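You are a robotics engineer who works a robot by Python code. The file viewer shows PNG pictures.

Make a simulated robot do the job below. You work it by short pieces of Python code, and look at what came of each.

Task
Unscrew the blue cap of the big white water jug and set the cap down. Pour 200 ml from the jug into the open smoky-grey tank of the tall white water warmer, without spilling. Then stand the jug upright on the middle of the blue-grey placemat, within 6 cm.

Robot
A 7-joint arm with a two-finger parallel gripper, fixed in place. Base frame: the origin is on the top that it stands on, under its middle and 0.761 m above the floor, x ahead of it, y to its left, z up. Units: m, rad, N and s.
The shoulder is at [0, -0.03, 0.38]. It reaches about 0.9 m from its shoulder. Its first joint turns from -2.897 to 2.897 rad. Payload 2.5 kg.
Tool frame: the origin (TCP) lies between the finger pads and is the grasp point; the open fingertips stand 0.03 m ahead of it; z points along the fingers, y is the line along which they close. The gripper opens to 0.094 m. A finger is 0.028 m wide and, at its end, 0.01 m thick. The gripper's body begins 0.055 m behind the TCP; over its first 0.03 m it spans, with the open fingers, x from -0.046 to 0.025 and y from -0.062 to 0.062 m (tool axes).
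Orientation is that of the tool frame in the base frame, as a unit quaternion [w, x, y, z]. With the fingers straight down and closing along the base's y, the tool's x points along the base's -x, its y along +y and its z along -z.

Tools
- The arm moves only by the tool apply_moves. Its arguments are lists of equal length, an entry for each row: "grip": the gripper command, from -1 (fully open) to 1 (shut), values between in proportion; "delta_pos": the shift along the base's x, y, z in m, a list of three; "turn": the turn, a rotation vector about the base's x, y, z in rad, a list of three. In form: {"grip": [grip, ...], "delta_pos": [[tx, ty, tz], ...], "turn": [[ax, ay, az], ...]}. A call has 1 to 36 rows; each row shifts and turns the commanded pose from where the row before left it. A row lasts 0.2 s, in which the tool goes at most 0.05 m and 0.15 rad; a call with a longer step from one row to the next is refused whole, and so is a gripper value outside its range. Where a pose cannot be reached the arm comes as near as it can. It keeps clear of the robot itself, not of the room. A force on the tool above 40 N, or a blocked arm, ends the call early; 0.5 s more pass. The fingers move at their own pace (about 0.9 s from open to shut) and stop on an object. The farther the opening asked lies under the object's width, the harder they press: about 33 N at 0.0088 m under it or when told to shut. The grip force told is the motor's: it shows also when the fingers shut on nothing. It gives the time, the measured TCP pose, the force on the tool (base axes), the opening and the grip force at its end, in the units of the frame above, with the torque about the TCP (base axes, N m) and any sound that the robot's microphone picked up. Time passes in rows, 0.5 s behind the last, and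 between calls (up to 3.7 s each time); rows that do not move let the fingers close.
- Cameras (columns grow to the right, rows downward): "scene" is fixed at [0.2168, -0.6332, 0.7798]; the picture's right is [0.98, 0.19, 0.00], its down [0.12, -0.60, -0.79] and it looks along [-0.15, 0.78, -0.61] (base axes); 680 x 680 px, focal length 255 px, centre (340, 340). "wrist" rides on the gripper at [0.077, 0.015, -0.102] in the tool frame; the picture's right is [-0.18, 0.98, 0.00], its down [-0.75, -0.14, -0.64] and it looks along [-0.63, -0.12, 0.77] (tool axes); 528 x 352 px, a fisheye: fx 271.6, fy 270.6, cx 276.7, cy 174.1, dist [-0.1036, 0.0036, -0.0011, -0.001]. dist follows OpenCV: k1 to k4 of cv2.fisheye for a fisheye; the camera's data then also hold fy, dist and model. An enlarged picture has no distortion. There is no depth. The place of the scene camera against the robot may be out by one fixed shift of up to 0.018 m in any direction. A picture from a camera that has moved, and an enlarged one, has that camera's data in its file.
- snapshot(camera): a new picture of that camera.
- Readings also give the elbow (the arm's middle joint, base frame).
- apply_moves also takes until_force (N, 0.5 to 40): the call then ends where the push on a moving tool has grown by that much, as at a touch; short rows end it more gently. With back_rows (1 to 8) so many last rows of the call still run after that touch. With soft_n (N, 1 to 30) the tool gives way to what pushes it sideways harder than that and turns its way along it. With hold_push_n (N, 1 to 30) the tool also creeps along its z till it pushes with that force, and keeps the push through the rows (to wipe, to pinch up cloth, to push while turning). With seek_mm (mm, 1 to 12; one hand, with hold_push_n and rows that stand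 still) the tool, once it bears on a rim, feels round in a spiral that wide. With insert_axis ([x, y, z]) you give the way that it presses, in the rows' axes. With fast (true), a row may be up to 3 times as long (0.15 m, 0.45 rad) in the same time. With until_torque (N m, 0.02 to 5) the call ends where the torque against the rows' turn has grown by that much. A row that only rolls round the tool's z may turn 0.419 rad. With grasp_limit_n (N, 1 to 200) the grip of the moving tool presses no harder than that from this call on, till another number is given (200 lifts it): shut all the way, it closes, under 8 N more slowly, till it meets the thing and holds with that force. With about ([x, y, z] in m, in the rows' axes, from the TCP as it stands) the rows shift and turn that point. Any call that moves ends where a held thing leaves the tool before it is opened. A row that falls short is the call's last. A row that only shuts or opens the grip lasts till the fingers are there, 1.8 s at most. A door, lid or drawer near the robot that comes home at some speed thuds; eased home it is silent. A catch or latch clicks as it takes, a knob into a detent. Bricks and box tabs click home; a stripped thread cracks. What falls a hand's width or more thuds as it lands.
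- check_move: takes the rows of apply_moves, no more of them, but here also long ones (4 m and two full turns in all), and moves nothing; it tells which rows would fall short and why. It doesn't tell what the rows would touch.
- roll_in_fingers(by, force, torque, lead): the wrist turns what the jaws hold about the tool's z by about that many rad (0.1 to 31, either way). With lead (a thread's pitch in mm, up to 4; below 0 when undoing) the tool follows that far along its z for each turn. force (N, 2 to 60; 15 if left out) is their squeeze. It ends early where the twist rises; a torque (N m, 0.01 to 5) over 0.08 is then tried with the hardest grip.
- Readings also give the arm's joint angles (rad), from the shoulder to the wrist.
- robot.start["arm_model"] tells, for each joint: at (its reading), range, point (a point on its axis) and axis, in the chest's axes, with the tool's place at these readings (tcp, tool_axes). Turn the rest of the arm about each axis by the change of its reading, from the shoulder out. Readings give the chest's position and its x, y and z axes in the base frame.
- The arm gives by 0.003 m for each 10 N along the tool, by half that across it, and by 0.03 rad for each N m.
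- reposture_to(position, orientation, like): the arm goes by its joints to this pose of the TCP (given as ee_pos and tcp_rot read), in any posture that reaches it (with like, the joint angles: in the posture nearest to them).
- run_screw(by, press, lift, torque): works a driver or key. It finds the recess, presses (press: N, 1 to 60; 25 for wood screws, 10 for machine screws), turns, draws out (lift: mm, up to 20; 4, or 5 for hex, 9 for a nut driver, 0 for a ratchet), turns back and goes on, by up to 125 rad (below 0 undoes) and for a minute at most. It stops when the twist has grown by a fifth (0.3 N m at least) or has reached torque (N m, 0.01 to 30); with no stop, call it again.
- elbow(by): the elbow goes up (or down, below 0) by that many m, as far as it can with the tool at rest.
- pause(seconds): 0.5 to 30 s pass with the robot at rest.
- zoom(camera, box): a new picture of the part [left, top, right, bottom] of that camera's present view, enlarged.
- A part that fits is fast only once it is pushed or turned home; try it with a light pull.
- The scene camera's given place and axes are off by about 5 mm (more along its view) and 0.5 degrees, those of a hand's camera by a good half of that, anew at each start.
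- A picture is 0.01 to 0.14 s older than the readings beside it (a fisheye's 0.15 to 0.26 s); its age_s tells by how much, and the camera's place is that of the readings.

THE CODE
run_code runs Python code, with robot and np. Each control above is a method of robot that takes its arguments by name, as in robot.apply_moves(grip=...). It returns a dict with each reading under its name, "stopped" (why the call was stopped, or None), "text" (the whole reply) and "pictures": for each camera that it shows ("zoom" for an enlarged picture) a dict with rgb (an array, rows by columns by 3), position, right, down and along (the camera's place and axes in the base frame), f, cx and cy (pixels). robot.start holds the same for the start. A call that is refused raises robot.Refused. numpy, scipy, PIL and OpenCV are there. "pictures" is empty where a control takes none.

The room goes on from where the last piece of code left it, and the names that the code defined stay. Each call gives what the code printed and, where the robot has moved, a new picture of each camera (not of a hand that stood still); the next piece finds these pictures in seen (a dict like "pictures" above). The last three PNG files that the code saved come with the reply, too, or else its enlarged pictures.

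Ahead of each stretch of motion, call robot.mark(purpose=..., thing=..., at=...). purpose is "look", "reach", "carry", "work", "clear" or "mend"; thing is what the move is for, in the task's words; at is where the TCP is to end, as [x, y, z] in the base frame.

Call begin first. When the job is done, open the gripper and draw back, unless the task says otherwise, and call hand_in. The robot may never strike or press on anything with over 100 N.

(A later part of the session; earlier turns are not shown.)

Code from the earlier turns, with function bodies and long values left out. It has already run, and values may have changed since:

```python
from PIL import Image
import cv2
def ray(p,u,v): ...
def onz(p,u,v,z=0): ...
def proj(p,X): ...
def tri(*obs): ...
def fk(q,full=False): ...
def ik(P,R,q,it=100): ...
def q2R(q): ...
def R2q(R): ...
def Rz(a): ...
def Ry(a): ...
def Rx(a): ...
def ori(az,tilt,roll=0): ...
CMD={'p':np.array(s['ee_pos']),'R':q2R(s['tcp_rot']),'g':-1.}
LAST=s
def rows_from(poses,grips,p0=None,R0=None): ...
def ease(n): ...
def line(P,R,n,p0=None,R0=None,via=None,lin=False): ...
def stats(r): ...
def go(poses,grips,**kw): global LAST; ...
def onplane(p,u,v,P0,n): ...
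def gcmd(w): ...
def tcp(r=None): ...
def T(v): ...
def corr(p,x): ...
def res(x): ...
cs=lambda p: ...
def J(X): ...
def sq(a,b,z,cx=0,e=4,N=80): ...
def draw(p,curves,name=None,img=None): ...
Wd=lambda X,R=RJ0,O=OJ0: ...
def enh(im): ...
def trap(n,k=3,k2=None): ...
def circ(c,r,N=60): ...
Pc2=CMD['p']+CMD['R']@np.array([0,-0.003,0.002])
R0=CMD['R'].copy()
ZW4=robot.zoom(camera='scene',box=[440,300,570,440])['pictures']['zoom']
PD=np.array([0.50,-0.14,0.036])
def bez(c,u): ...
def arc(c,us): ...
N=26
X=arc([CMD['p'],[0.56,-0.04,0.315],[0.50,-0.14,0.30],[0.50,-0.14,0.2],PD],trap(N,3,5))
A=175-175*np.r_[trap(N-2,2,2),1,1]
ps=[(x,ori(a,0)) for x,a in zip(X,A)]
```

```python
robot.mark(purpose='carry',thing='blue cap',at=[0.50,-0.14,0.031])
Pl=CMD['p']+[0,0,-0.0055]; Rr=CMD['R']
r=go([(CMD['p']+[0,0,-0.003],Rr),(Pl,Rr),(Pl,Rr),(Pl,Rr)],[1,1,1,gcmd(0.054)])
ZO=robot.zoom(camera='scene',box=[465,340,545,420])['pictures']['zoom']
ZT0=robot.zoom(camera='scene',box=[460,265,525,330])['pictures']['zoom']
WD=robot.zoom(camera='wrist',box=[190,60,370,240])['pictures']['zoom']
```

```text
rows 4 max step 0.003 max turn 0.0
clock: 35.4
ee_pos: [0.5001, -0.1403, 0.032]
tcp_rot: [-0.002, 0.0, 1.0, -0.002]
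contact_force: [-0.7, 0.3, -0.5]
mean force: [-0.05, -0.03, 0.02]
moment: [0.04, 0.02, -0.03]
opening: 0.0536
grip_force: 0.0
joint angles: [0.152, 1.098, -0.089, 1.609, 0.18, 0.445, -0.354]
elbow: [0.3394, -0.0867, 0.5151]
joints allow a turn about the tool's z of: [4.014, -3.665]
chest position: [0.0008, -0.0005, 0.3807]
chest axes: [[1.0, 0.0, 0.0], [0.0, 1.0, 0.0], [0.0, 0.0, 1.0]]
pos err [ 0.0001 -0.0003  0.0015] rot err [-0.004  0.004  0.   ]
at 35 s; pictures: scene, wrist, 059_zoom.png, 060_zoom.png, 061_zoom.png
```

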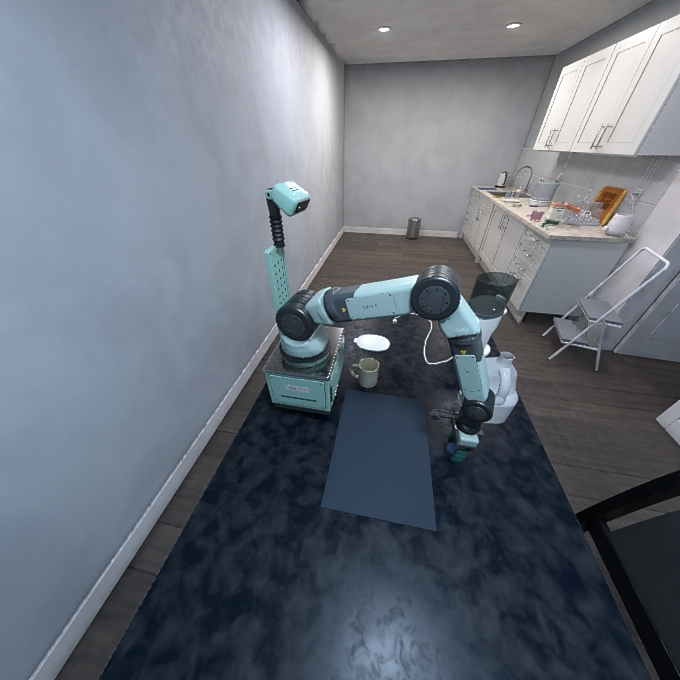

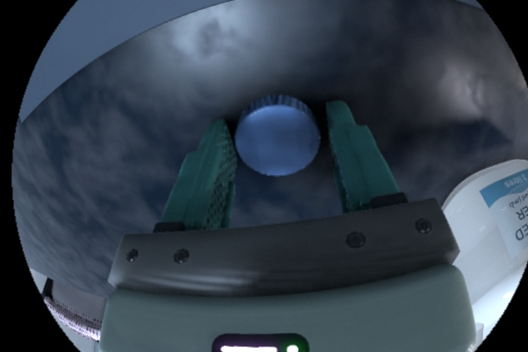

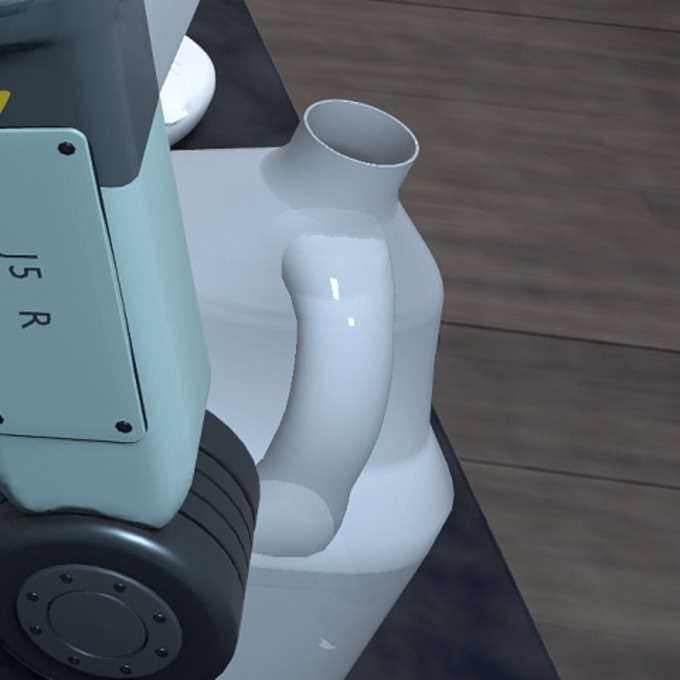

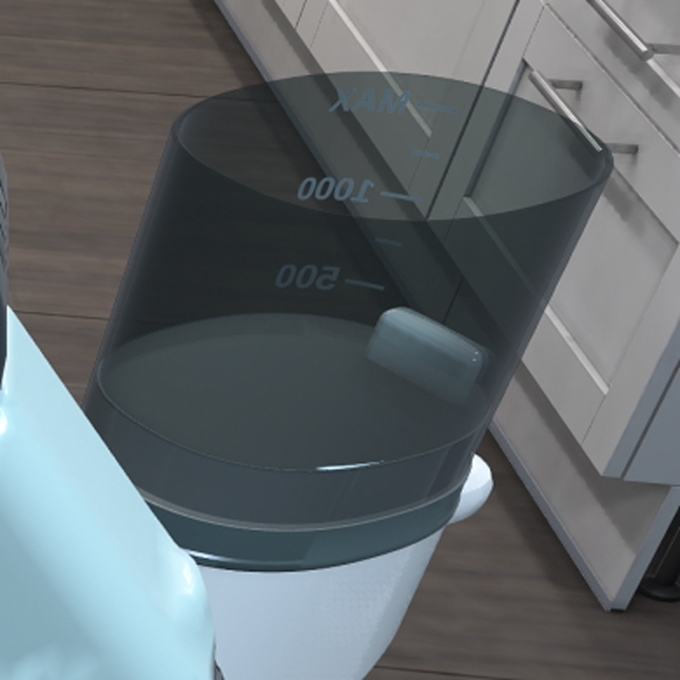

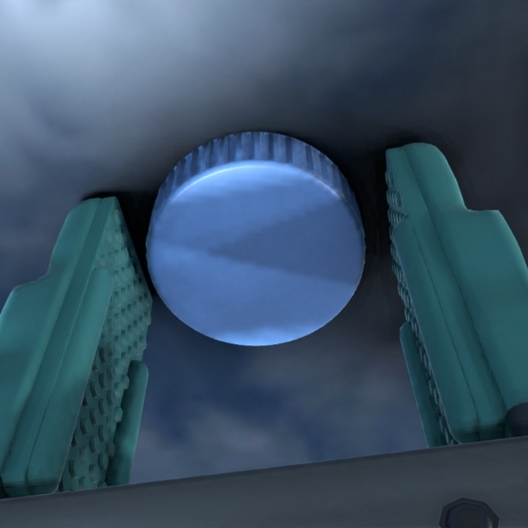

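```python
for z in (0.25,0.253,0.255): print(z,onz(cs(ZO),361,133,z),np.linalg.norm(onz(cs(ZO),303,119,z)-onz(cs(ZO),419,148,z)))
M=onz(cs(ZO),361,133,0.254)
hc=np.array([(0.018,0.211),(0.034,0.203),(0.049,0.187),(0.060,0.167),(0.0645,0.148),(0.0655,0.125),(0.064,0.105)])
def jugframe(az): 
    h=np.array([np.cos(np.radians(az)),np.sin(np.radians(az)),0]); return np.c_[h,np.cross([0,0,1],h),[0,0,1]]
cur=[]
for az in (-86,-83,-80):
    RJ=jugframe(az); O=np.array([M[0],M[1],0])
    cur.append(Wd(np.c_[hc[:,0],0*hc[:,0],hc[:,1]],RJ,O))
RJ=jugframe(-83)
cur+=[Wd(sq(.074,.074,.008),RJ,O),Wd(sq(.075,.075,.1),RJ,O)]
draw(cs(ZO),cur,'a.png'); draw(cs(ZW4),cur,'b.png')
```

```text
0.25 [0.6256 0.0564 0.25  ] 0.03798134393326672
0.253 [0.6233 0.0524 0.253 ] 0.03776353857894885
0.255 [0.6217 0.0498 0.255 ] 0.037618335009403446
at 35 s; pictures: a.png, b.png
```

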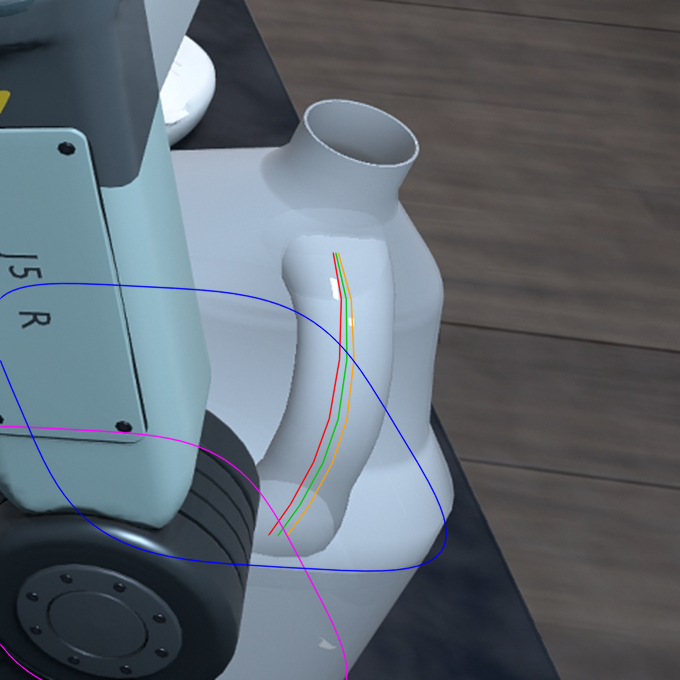

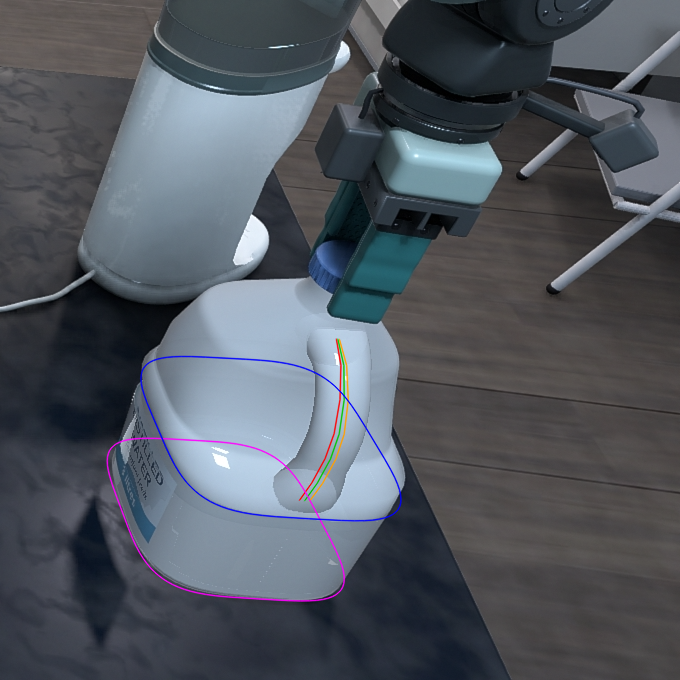

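```python
AZJ=-82.5; RJ=jugframe(AZJ); OJ=np.array([M[0],M[1],0])
RH=ori(AZJ+90,90)
Hc=Wd(np.array([0.064,0,0.15]),RJ,OJ); print(Hc)
Ppre=Hc-0.115*RH[:,2]
robot.mark(purpose='reach',thing='big white water jug',at=[float(x) for x in Hc-0.011*RH[:,2]])
N=17
X=arc([CMD['p'],CMD['p']+[0,0,0.09],[0.495,-0.08,0.16],Ppre],trap(N,1,4))
U=np.r_[0,0,trap(N-2,2,3)]
ps=[(x,ori((AZJ+90)*u,90*u)) for x,u in zip(X,U)]
for p_,R_ in ps: print(p_,(p_+R_@[0.11,0.015,-0.1]).round(3),(p_+R_@[0.014,0.04,0.03]).round(3))
gs=[gcmd(0.054)]*4+[gcmd(0.046)]*(N-4)
print(robot.check_move(**rows_from(ps,gs))['text'])
r=go(ps,gs)
WH=robot.zoom(camera='wrist',box=[160,30,400,270])['pictures']['zoom']
ZP=robot.zoom(camera='scene',box=[440,330,550,440])['pictures']['zoom']
```

```text
[ 0.6309 -0.0124  0.15  ]
[ 0.5    -0.1399  0.036 ] [ 0.39  -0.125  0.136] [ 0.486 -0.1    0.006]
[ 0.4999 -0.1391  0.0494] [ 0.39  -0.124  0.149] [ 0.486 -0.099  0.019]
[ 0.4998 -0.1372  0.0626] [ 0.387 -0.122  0.159] [ 0.487 -0.097  0.032]
[ 0.4997 -0.1342  0.0757] [ 0.379 -0.12   0.163] [ 0.489 -0.094  0.044]
[ 0.4996 -0.1299  0.0883] [ 0.369 -0.118  0.159] [ 0.492 -0.09   0.056]
[ 0.4995 -0.1243  0.1005] [ 0.36  -0.114  0.154] [ 0.496 -0.084  0.067]
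[ 0.4996 -0.1173  0.1119] [ 0.355 -0.108  0.147] [ 0.5   -0.077  0.079]
[ 0.4999 -0.1089  0.1223] [ 0.352 -0.102  0.139] [ 0.504 -0.069  0.09 ]
[ 0.5006 -0.0991  0.1315] [ 0.351 -0.094  0.129] [ 0.508 -0.059  0.1  ]
[ 0.5017 -0.0882  0.1391] [ 0.354 -0.084  0.118] [ 0.513 -0.047  0.109]
[ 0.5033 -0.0764  0.145 ] [ 0.359 -0.073  0.105] [ 0.518 -0.035  0.117]
[ 0.5057 -0.0638  0.1491] [ 0.368 -0.062  0.091] [ 0.523 -0.022  0.124]
[ 0.5088 -0.051   0.1512] [ 0.38  -0.05   0.076] [ 0.529 -0.009  0.129]
[ 0.5118 -0.0409  0.1515] [ 0.393 -0.04   0.061] [0.534 0.002 0.132]
[ 0.5144 -0.0337  0.151 ] [ 0.405 -0.032  0.05 ] [0.538 0.01  0.135]
[ 0.5161 -0.0292  0.1503] [ 0.412 -0.028  0.043] [0.54  0.014 0.136]
[ 0.5169 -0.0274  0.15  ] [ 0.416 -0.026  0.04 ] [0.541 0.016 0.136]
every row is in reach
rows 17 max step 0.0134 max turn 0.128
clock: 39.3
ee_pos: [0.519, -0.0285, 0.1508]
tcp_rot: [0.705, -0.045, 0.706, 0.049]
contact_force: [0.5, -0.3, 0.1]
moment: [0.05, -0.01, -0.02]
opening: 0.0458
grip_force: 0.0
joint angles: [0.564, 1.319, 0.466, 2.169, -0.51, -1.613, -0.539]
elbow: [0.3139, -0.2067, 0.439]
joints allow a turn about the tool's z of: [4.363, -4.363]
chest position: [0.0008, -0.0005, 0.3807]
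chest axes: [[1.0, 0.0, 0.0], [0.0, 1.0, 0.0], [0.0, 0.0, 1.0]]
pos err [ 0.0021 -0.0011  0.0008] rot err [0.0056 0.0018 0.0021]
at 39 s; pictures: scene, wrist, 065_zoom.png, 066_zoom.png
```

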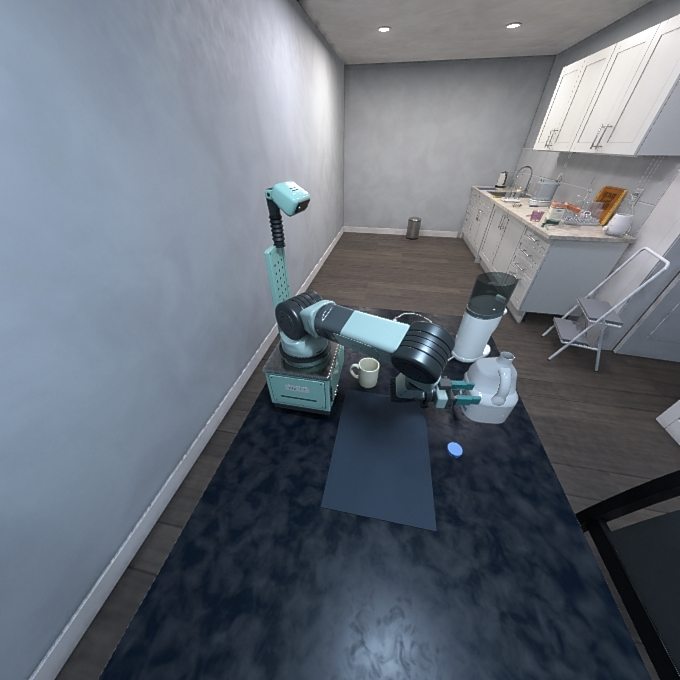

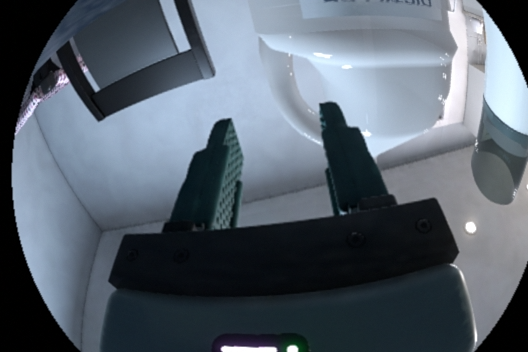

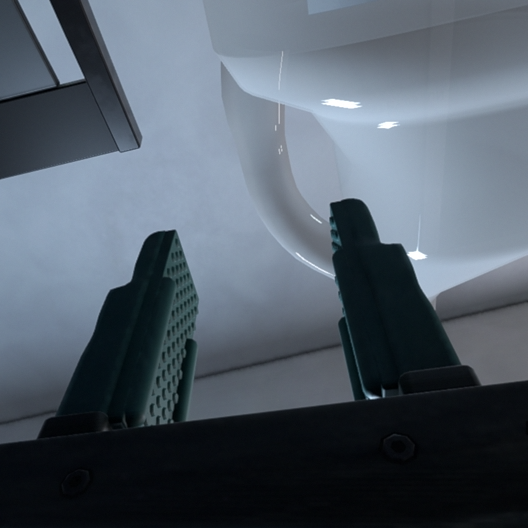

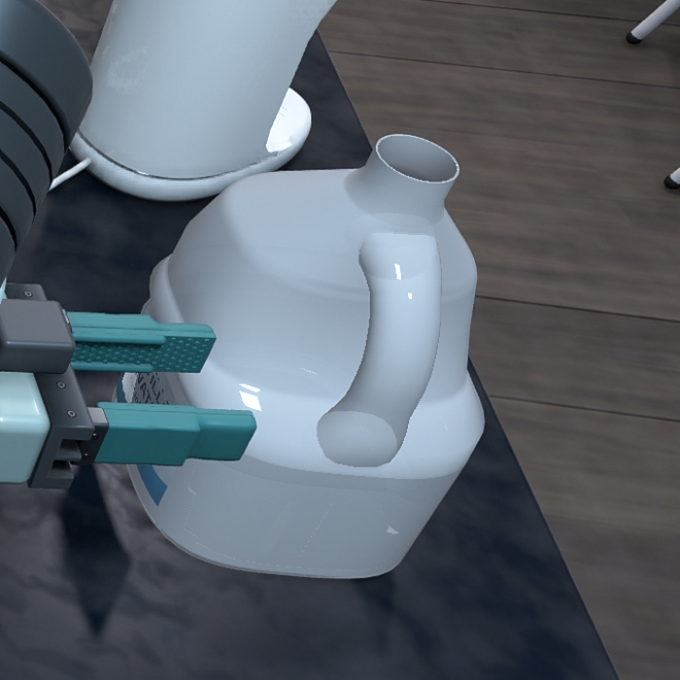

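```python
WH2=robot.zoom(camera='wrist',box=[245,10,355,160])['pictures']['zoom']
im=np.clip((WH2['rgb'].astype(float)-90)*3,0,255).astype(np.uint8)
def Jc(X): return RJ.T@(np.array(X)-OJ)
nrm=RJ[:,1]
grid=[]
for x in np.arange(0.01,0.091,0.01): grid.append(Wd(np.array([[x,0,0.11],[x,0,0.22]]),RJ,OJ))
for z in np.arange(0.11,0.221,0.01): grid.append(Wd(np.array([[0.01,0,z],[0.09,0,z]]),RJ,OJ))
big=cv2.resize(im,None,fx=2,fy=2,interpolation=cv2.INTER_CUBIC)
Image.fromarray(big).save('a.png')
b2=big.copy()
for i,gl in enumerate(grid):
    uv=proj(WH2,gl)*2; cv2.line(b2,tuple(np.round(uv[0]).astype(int)),tuple(np.round(uv[1]).astype(int)),(255,0,0),1,cv2.LINE_AA)
    lab=f'{10+10*i}' if i<9 else f'{110+10*(i-9)}'
    cv2.putText(b2,lab,tuple(np.round(uv[0] if i<9 else uv[1]).astype(int)),cv2.FONT_HERSHEY_SIMPLEX,0.5,(255,255,0),1)
Image.fromarray(b2).save('b.png')
P,R=tcp(); w=LAST['opening']/2
print(proj(WH,[T([0.014,-w,0.03]),T([0.014,w,0.03])]),'obs (176,230),(330,203)')
for name,pts in dict(outer=[(220,65),(224,115),(243,180),(275,237),(330,277)],inner=[(286,110),(287,150),(298,185),(328,218)],wall=[(315,117),(335,147),(339,180)]).items():
    print(name,[Jc(onplane(WH,*uv,OJ,nrm))[[0,2]].round(4).tolist() for uv in pts])
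```

```text
[[171.3094 227.2219]
 [315.0021 202.1799]] obs (176,230),(330,203)
outer [[0.0701, 0.1089], [0.073, 0.1282], [0.0709, 0.1586], [0.0607, 0.1919], [0.0345, 0.2226]]
inner [[0.0459, 0.1313], [0.048, 0.1485], [0.0451, 0.1662], [0.0324, 0.1864]]
wall [[0.0337, 0.1367], [0.026, 0.1514], [0.0254, 0.1675]]
at 39 s; pictures: a.png, b.png
```

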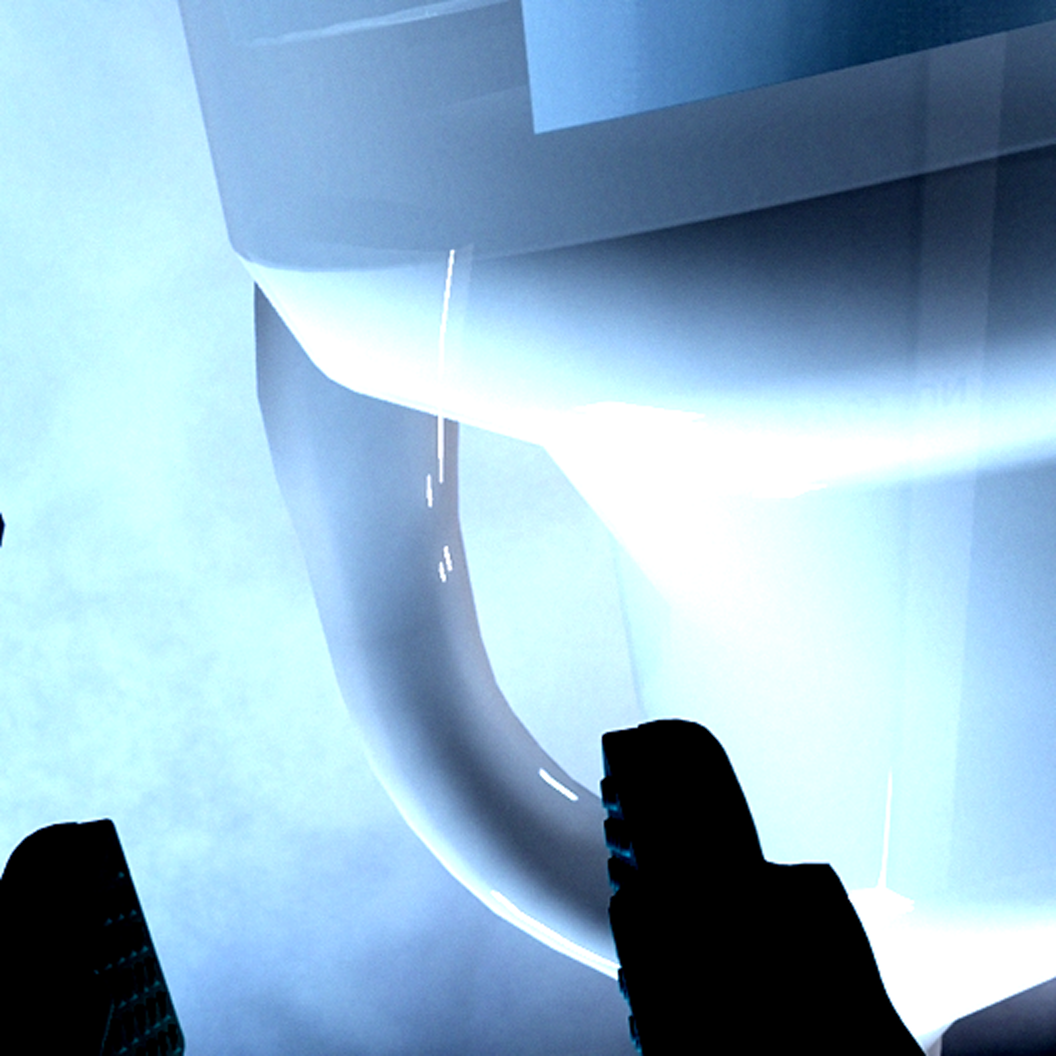

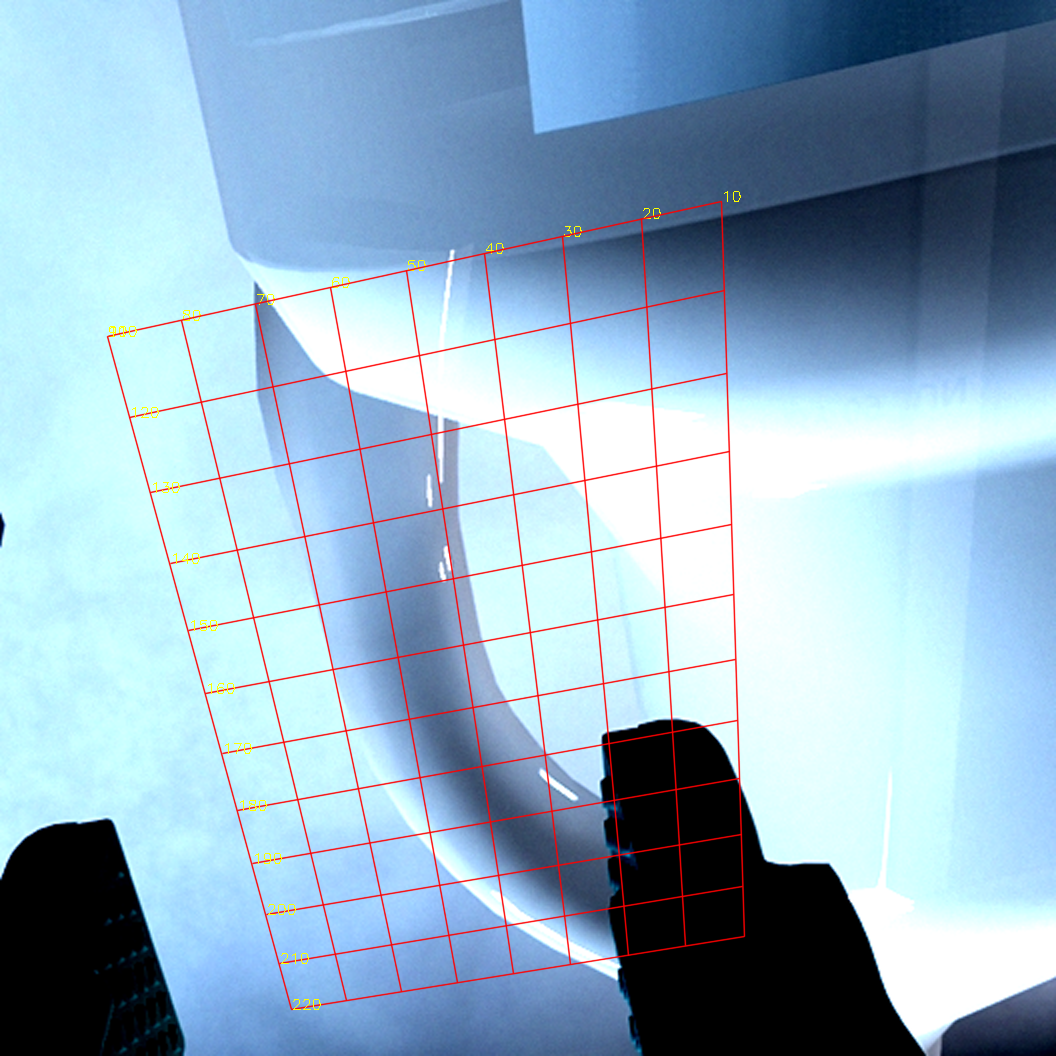

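```python
PH=Wd(np.array([0.0635,-0.012,0.150]),RJ,OJ)
err=np.array(LAST['ee_pos'])-CMD['p']
robot.mark(purpose='reach',thing='big white water jug',at=[float(x) for x in PH])
Pm=PH-0.038*RH[:,2]-err
r=go(line(Pm,RH,6),[gcmd(0.04)]+[gcmd(0.036)]*5)
P,R=tcp(); print('tcp in jug frame',Jc(P))
WH3=robot.zoom(camera='wrist',box=[200,40,380,220])['pictures']['zoom']
ZP2=robot.zoom(camera='scene',box=[465,350,535,420])['pictures']['zoom']
```

```text
rows 6 max step 0.0175 max turn 0.0
clock: 40.8
ee_pos: [0.5808, -0.0169, 0.1509]
tcp_rot: [0.706, -0.045, 0.705, 0.049]
contact_force: [-0.5, 0.6, 0.1]
moment: [-0.01, -0.02, -0.01]
opening: 0.036
grip_force: 0.1
joint angles: [0.515, 1.328, 0.518, 1.981, -0.447, -1.454, -0.499]
elbow: [0.325, -0.1928, 0.437]
joints allow a turn about the tool's z of: [4.363, -4.363]
chest position: [0.0008, -0.0005, 0.3807]
chest axes: [[1.0, 0.0, 0.0], [0.0, 1.0, 0.0], [0.0, 0.0, 1.0]]
pos err [0.0017 0.0003 0.0017] rot err [ 0.0057 -0.001   0.0021]
tcp in jug frame [ 0.062  -0.0502  0.1509]
at 41 s; pictures: scene, wrist, 070_zoom.png, 071_zoom.png
```

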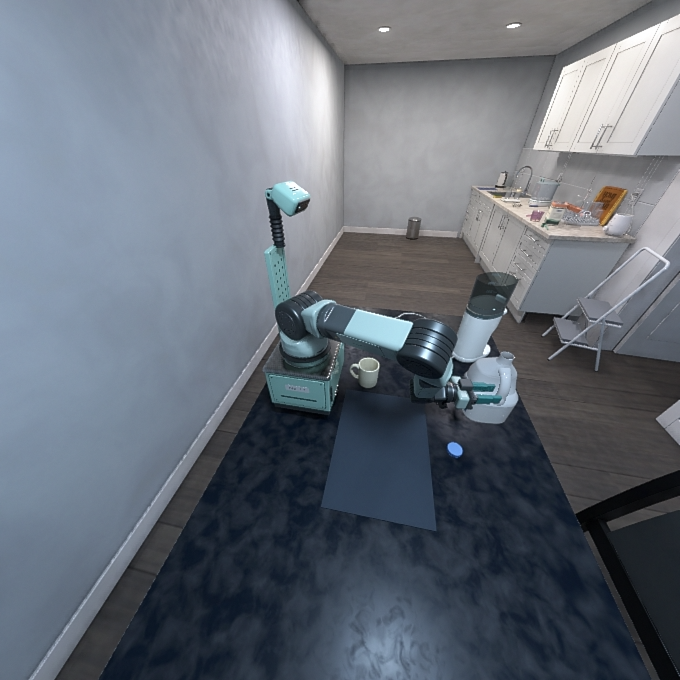

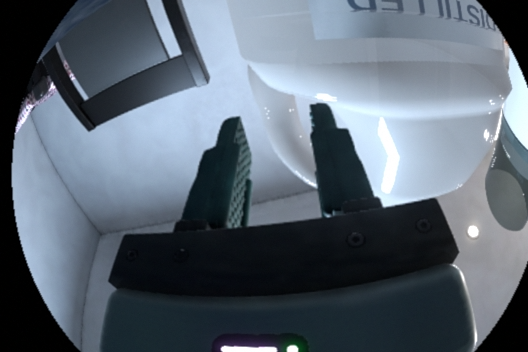

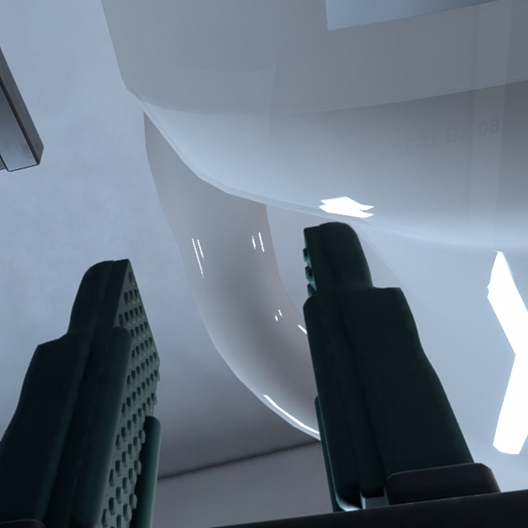

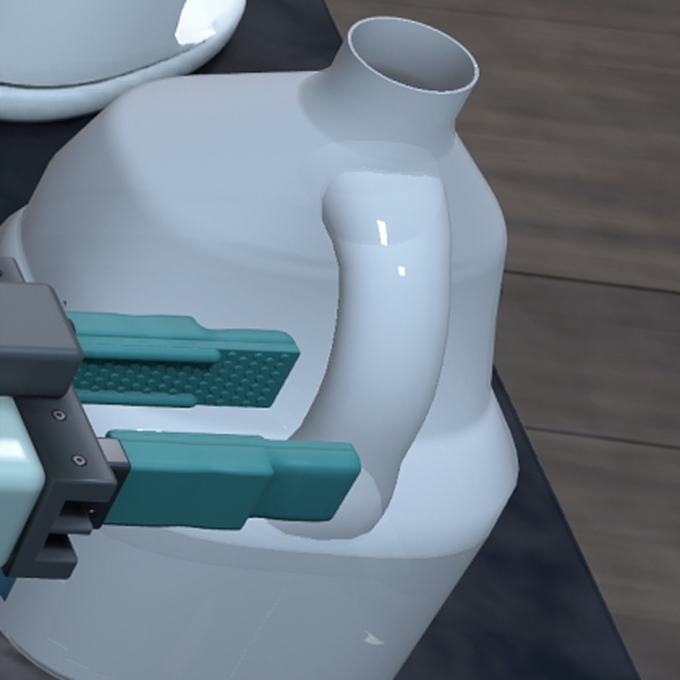

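```python
P,R=tcp(); w=LAST['opening']/2
for name,pts in dict(outer=[(147,160),(165,220),(190,280),(215,345)],inner=[(268,207),(273,245),(283,285),(300,320)],wall=[(362,228),(385,265)]).items():
    print(name,[Jc(onplane(WH3,*uv,OJ,nrm))[[0,2]].round(4).tolist() for uv in pts])
tipP=T([0,0,0.03])
print('finger tips (same camera)',[Jc(onplane(WH3,*uv,tipP,R[:,2])).round(4).tolist() for uv in [(130,259),(160,362),(304,228),(352,224)]])
print('step',[Jc(onplane(WH3,*uv,T([0,0,0.01]),R[:,2])).round(4).tolist() for uv in [(400,288)]])
print('true',Jc(T([0.014,-w,0.03])),Jc(T([-0.014,-w,0.03])),Jc(T([0.014,w,0.03])))
```

```text
outer [[0.0738, 0.123], [0.0733, 0.1379], [0.0709, 0.1551], [0.0685, 0.1763]]
inner [[0.0483, 0.1394], [0.0485, 0.1494], [0.0475, 0.1611], [0.0444, 0.1727]]
wall [[0.0265, 0.1491], [0.0213, 0.1603]]
finger tips (same camera) [[0.0796, -0.0202, 0.1365], [0.08, -0.0202, 0.1649], [0.0413, -0.0203, 0.1365], [0.0313, -0.0203, 0.1376]]
step [[0.0255, -0.0403, 0.1426]]
true [ 0.0798 -0.0202  0.1369] [ 0.08   -0.0202  0.1649] [ 0.0438 -0.0202  0.1371]
at 41 s; pictures: none, as the robot has not moved
```

```python
robot.mark(purpose='reach',thing='big white water jug',at=[float(x) for x in PH])
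p0=CMD['p'].copy(); hj=RJ[:,0]; zt=RH[:,2]
ps=[(p0+hj*a+zt*b,RH) for a,b in [(0.0012,0.003),(0.002,0.008),(0.002,0.013),(0.002,0.018),(0.002,0.023),(0.002,0.028),(0.002,0.033),(0.002,0.037),(0.002,0.039)]]
r=go(ps,gcmd(0.036),until_force=5)
print('tcp in jug frame',Jc(tcp()[0]))
if r['stopped'] is None:
    p2=CMD['p']-hj*0.002
    r=go([(CMD['p']-hj*0.001,RH),(p2,RH),(p2,RH)],[gcmd(0.031),gcmd(0.026),1])
    print('tcp in jug frame',Jc(tcp()[0]))
WH4=robot.zoom(camera='wrist',box=[200,40,380,220])['pictures']['zoom']
ZP3=robot.zoom(camera='scene',box=[450,340,540,430])['pictures']['zoom']
```

```text
rows 9 max step 0.0051 max turn 0.0
clock: 42.3
ee_pos: [0.593, -0.0178, 0.1511]
tcp_rot: [0.705, -0.045, 0.705, 0.05]
contact_force: [-1.0, -1.1, 0.9]
moment: [0.01, 0.01, 0.03]
opening: 0.036
grip_force: 0.1
joint angles: [0.506, 1.328, 0.52, 1.941, -0.44, -1.421, -0.485]
elbow: [0.3267, -0.1885, 0.4358]
joints allow a turn about the tool's z of: [4.363, -4.363]
chest position: [0.0008, -0.0005, 0.3807]
chest axes: [[1.0, 0.0, 0.0], [0.0, 1.0, 0.0], [0.0, 0.0, 1.0]]
stopped in row 5: the force on the tool changed by as much as was asked; the commanded pose now lies on the row's line, as far along as the tool got
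pos err [-0.025  -0.0037  0.0019] rot err [0.0071 0.0005 0.0036]
tcp in jug frame [ 0.0645 -0.0383  0.1511]
at 42 s; pictures: scene, wrist, 074_zoom.png, 075_zoom.png
```

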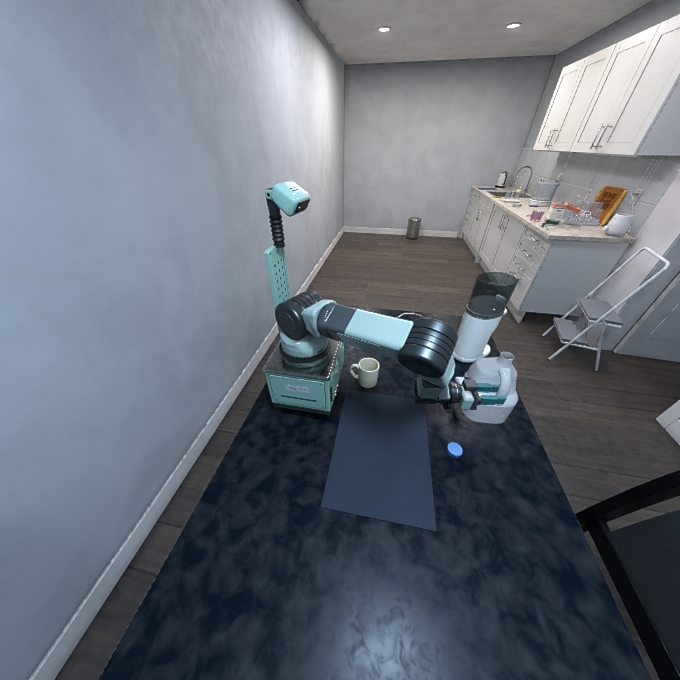

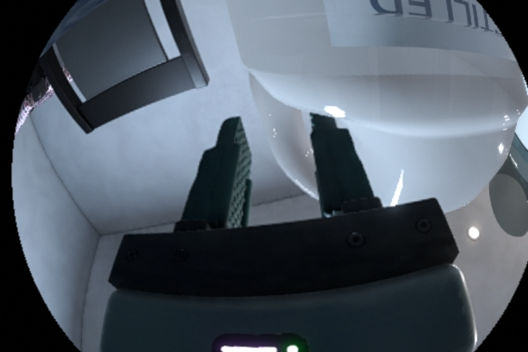

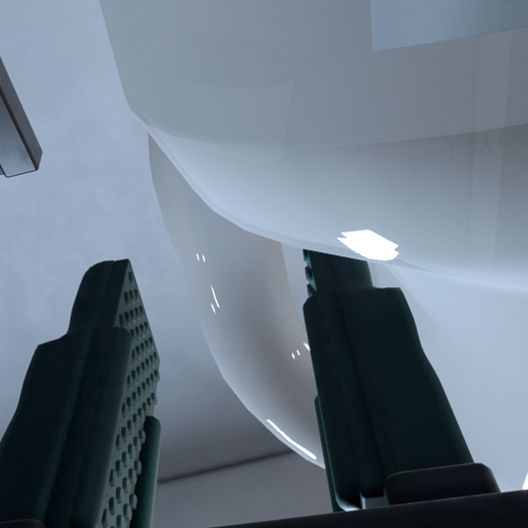

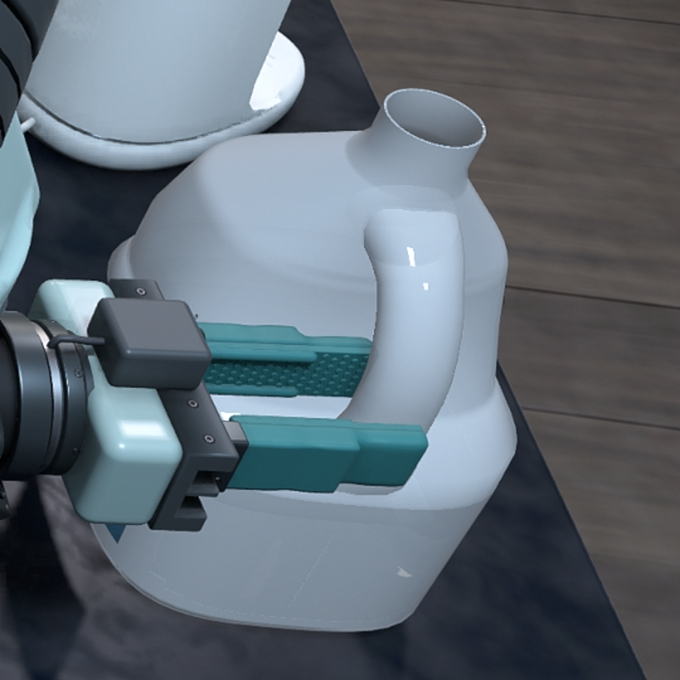

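```python
r=robot.pause(seconds=1.5); print(r['text'])
print('force in jug frame',RJ.T@np.array(r['mean force']))
ZP4=robot.zoom(camera='scene',box=[465,350,535,420])['pictures']['zoom']
d=np.abs(ZP4['rgb'].astype(int)-ZP2['rgb'].astype(int)).sum(2)
Image.fromarray(np.clip(d*3,0,255).astype(np.uint8)).save('a.png')
ZP5=robot.zoom(camera='scene',box=[478,372,518,412])['pictures']['zoom']
Image.fromarray(enh(ZP5['rgb'])).save('b.png')
WH5=robot.zoom(camera='wrist',box=[270,85,370,185])['pictures']['zoom']
Image.fromarray(np.clip((WH5['rgb'].astype(float)-100)*3,0,255).astype(np.uint8)).save('c.png')
```

```text
clock: 43.8
ee_pos: [0.593, -0.0178, 0.151]
tcp_rot: [0.705, -0.045, 0.706, 0.05]
contact_force: [0.2, 0.1, 0.8]
mean force: [-0.4, -0.08, 0.51]
moment: [0.01, 0.01, 0.03]
opening: 0.036
grip_force: 0.0
joint angles: [0.506, 1.33, 0.52, 1.941, -0.44, -1.421, -0.485]
elbow: [0.3267, -0.1885, 0.4358]
chest position: [0.0008, -0.0005, 0.3807]
chest axes: [[1.0, 0.0, 0.0], [0.0, 1.0, 0.0], [0.0, 0.0, 1.0]]
force in jug frame [ 0.0271 -0.407   0.51  ]
at 44 s; pictures: scene, wrist, a.png, b.png, c.png
```

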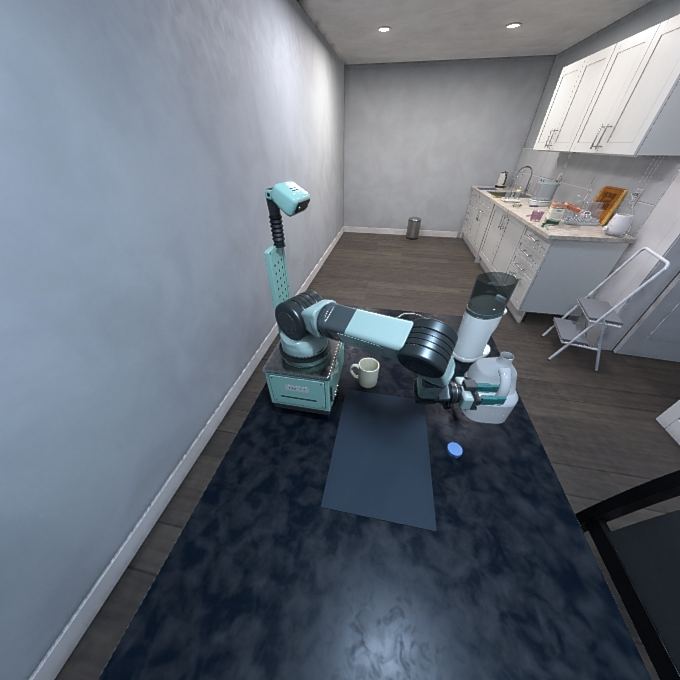

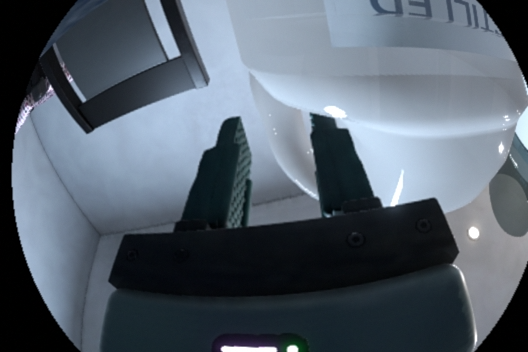

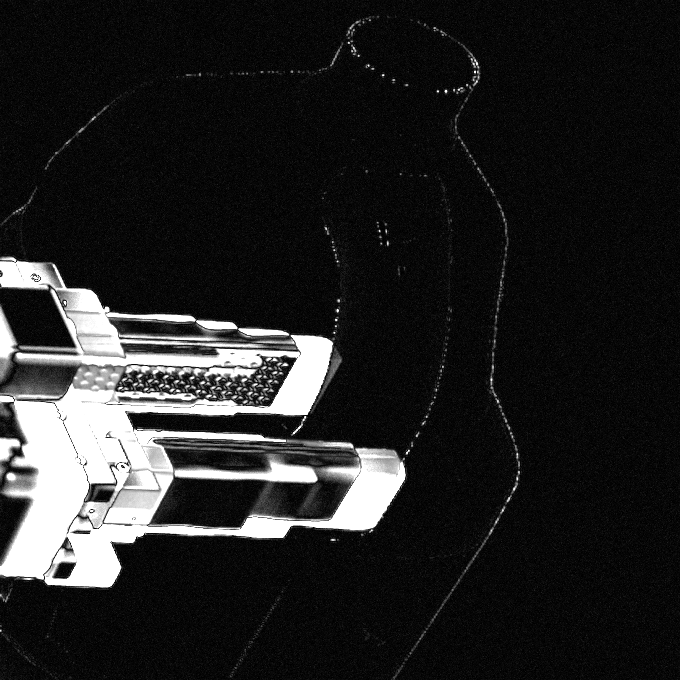

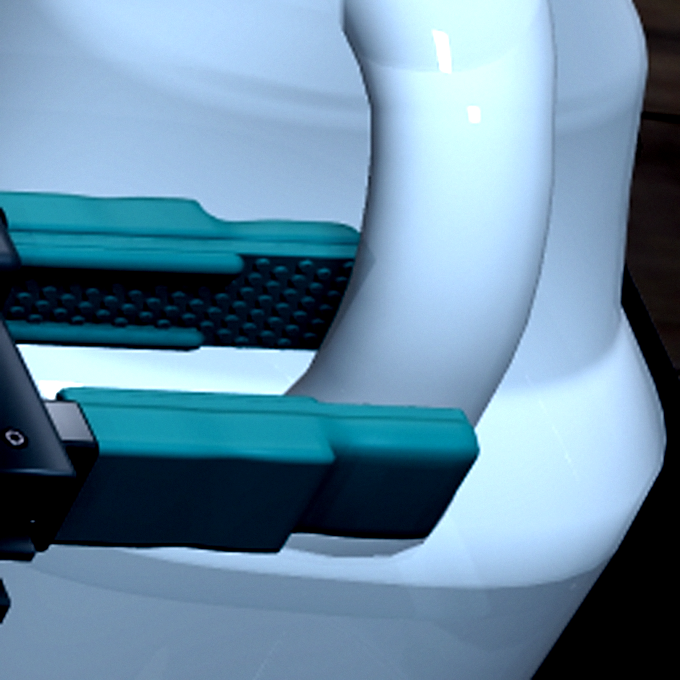

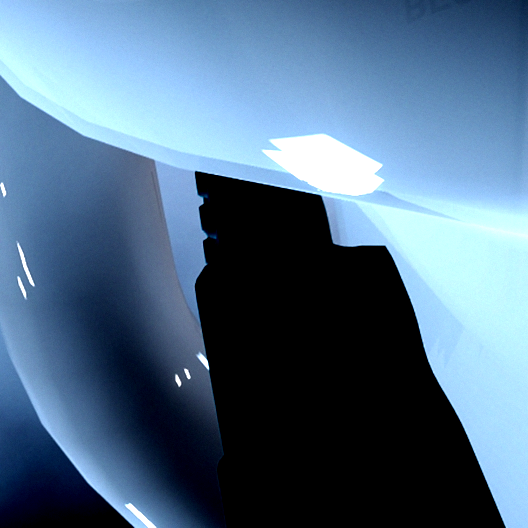

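```python
RH7=ori(AZJ+90,90,-7)
robot.mark(purpose='reach',thing='big white water jug',at=[float(x) for x in Wd(np.array([0.061,-0.014,0.157]),RJ,OJ)])
CMD['p'],CMD['R']=tcp(); CMD['R']=RH.copy()
j0=Jc(CMD['p']); print(j0)
way=[((0.0643,-0.0385,0.154),-3.5),((0.0638,-0.037,0.157),-7),((0.0638,-0.033,0.157),-7),((0.0638,-0.028,0.157),-7),((0.0638,-0.023,0.157),-7),((0.0638,-0.019,0.157),-7),((0.0638,-0.016,0.157),-7),((0.0638,-0.014,0.157),-7)]
ps=[(Wd(np.array(j),RJ,OJ),ori(AZJ+90,90,a)) for j,a in way]
r=go(ps,gcmd(0.036),until_force=5)
print('tcp in jug frame',Jc(tcp()[0]),'force',RJ.T@np.array(r['contact_force']))
WH4=robot.zoom(camera='wrist',box=[200,40,380,220])['pictures']['zoom']
ZP3=robot.zoom(camera='scene',box=[465,350,535,420])['pictures']['zoom']
```

```text
[ 0.0645 -0.0383  0.1511]
rows 8 max step 0.005 max turn 0.061
clock: 45.7
ee_pos: [0.6165, -0.0148, 0.1566]
tcp_rot: [0.706, -0.089, 0.702, 0.005]
contact_force: [-1.2, -1.2, 0.8]
moment: [0.01, 0.01, 0.05]
opening: 0.0355
grip_force: 0.1
joint angles: [0.452, 1.302, 0.496, 1.874, -0.398, -1.372, -0.555]
elbow: [0.3335, -0.1732, 0.4461]
joints allow a turn about the tool's z of: [4.538, -4.189]
chest position: [0.0008, -0.0005, 0.3807]
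chest axes: [[1.0, 0.0, 0.0], [0.0, 1.0, 0.0], [0.0, 0.0, 1.0]]
pos err [-0.0005 -0.0008 -0.0004] rot err [0.0028 0.0027 0.0023]
tcp in jug frame [ 0.0646 -0.0146  0.1566] force [ 1.0331 -1.3464  0.8   ]
at 46 s; pictures: scene, wrist, 083_zoom.png, 084_zoom.png
```

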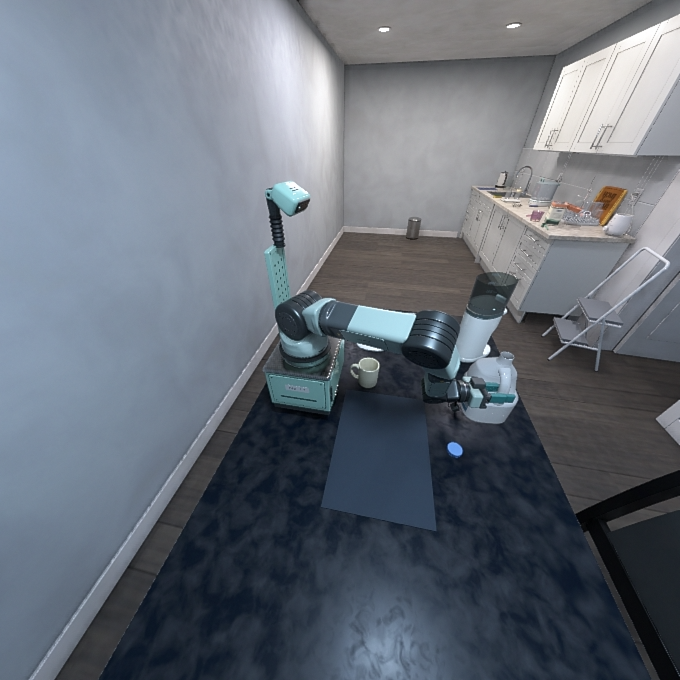

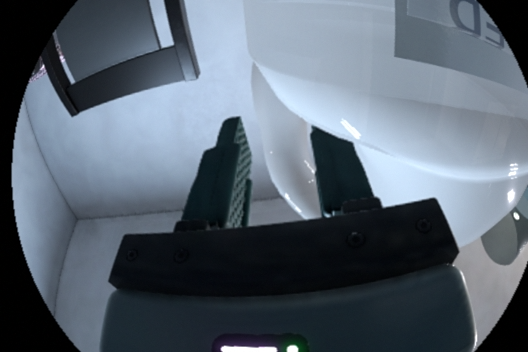

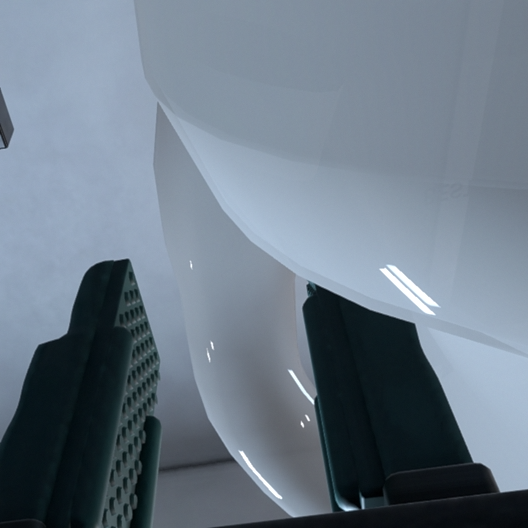

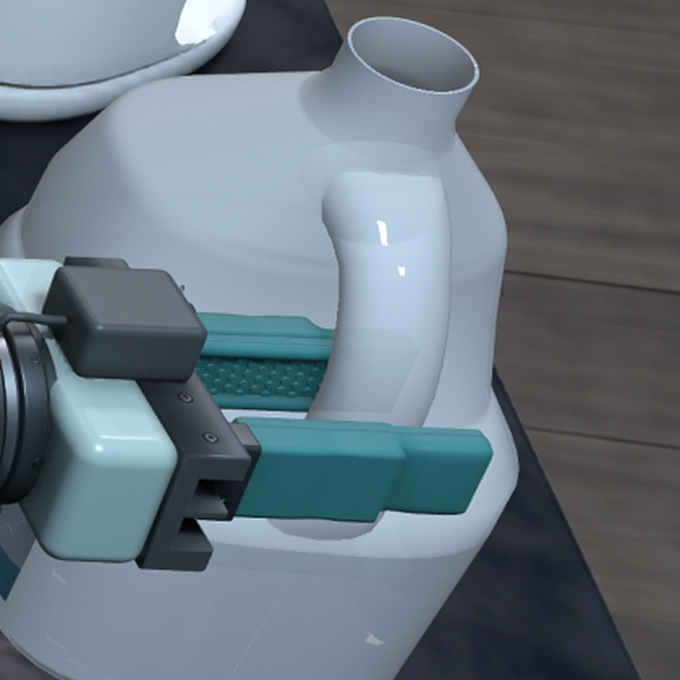

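```python
robot.mark(purpose='reach',thing='big white water jug',at=[float(x) for x in Wd(np.array([0.061,-0.012,0.157]),RJ,OJ)])
way=[(0.0632,-0.0125,0.157),(0.0615,-0.0115,0.157),(0.0602,-0.0115,0.157),(0.0602,-0.0115,0.157)]
ps=[(Wd(np.array(j),RJ,OJ),RH7) for j in way]
r=go(ps,[gcmd(0.036),gcmd(0.031),gcmd(0.026),1])
print('tcp in jug frame',Jc(tcp()[0]),'force',RJ.T@np.array(r['contact_force']))
WH4=robot.zoom(camera='wrist',box=[200,0,528,260])['pictures']['zoom']
ZP3=robot.zoom(camera='scene',box=[440,330,550,440])['pictures']['zoom']
Pgr,Rgr=tcp()
```

```text
rows 4 max step 0.002 max turn 0.0
clock: 46.9
ee_pos: [0.618, -0.0105, 0.156]
tcp_rot: [0.706, -0.092, 0.702, 0.005]
contact_force: [-0.2, 0.0, -0.4]
moment: [-0.18, -0.03, 0.08]
opening: 0.0251
grip_force: 33.4
joint angles: [0.442, 1.306, 0.497, 1.866, -0.393, -1.37, -0.562]
elbow: [0.3355, -0.1675, 0.4466]
joints allow a turn about the tool's z of: [4.538, -4.189]
chest position: [0.0008, -0.0005, 0.3807]
chest axes: [[1.0, 0.0, 0.0], [0.0, 1.0, 0.0], [0.0, 0.0, 1.0]]
pos err [-0.001  -0.0004 -0.001 ] rot err [-0.0014  0.0026  0.0065]
tcp in jug frame [ 0.0605 -0.0125  0.156 ] force [-0.0261 -0.1983 -0.4   ]
at 47 s; pictures: scene, wrist, 087_zoom.png, 088_zoom.png
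```

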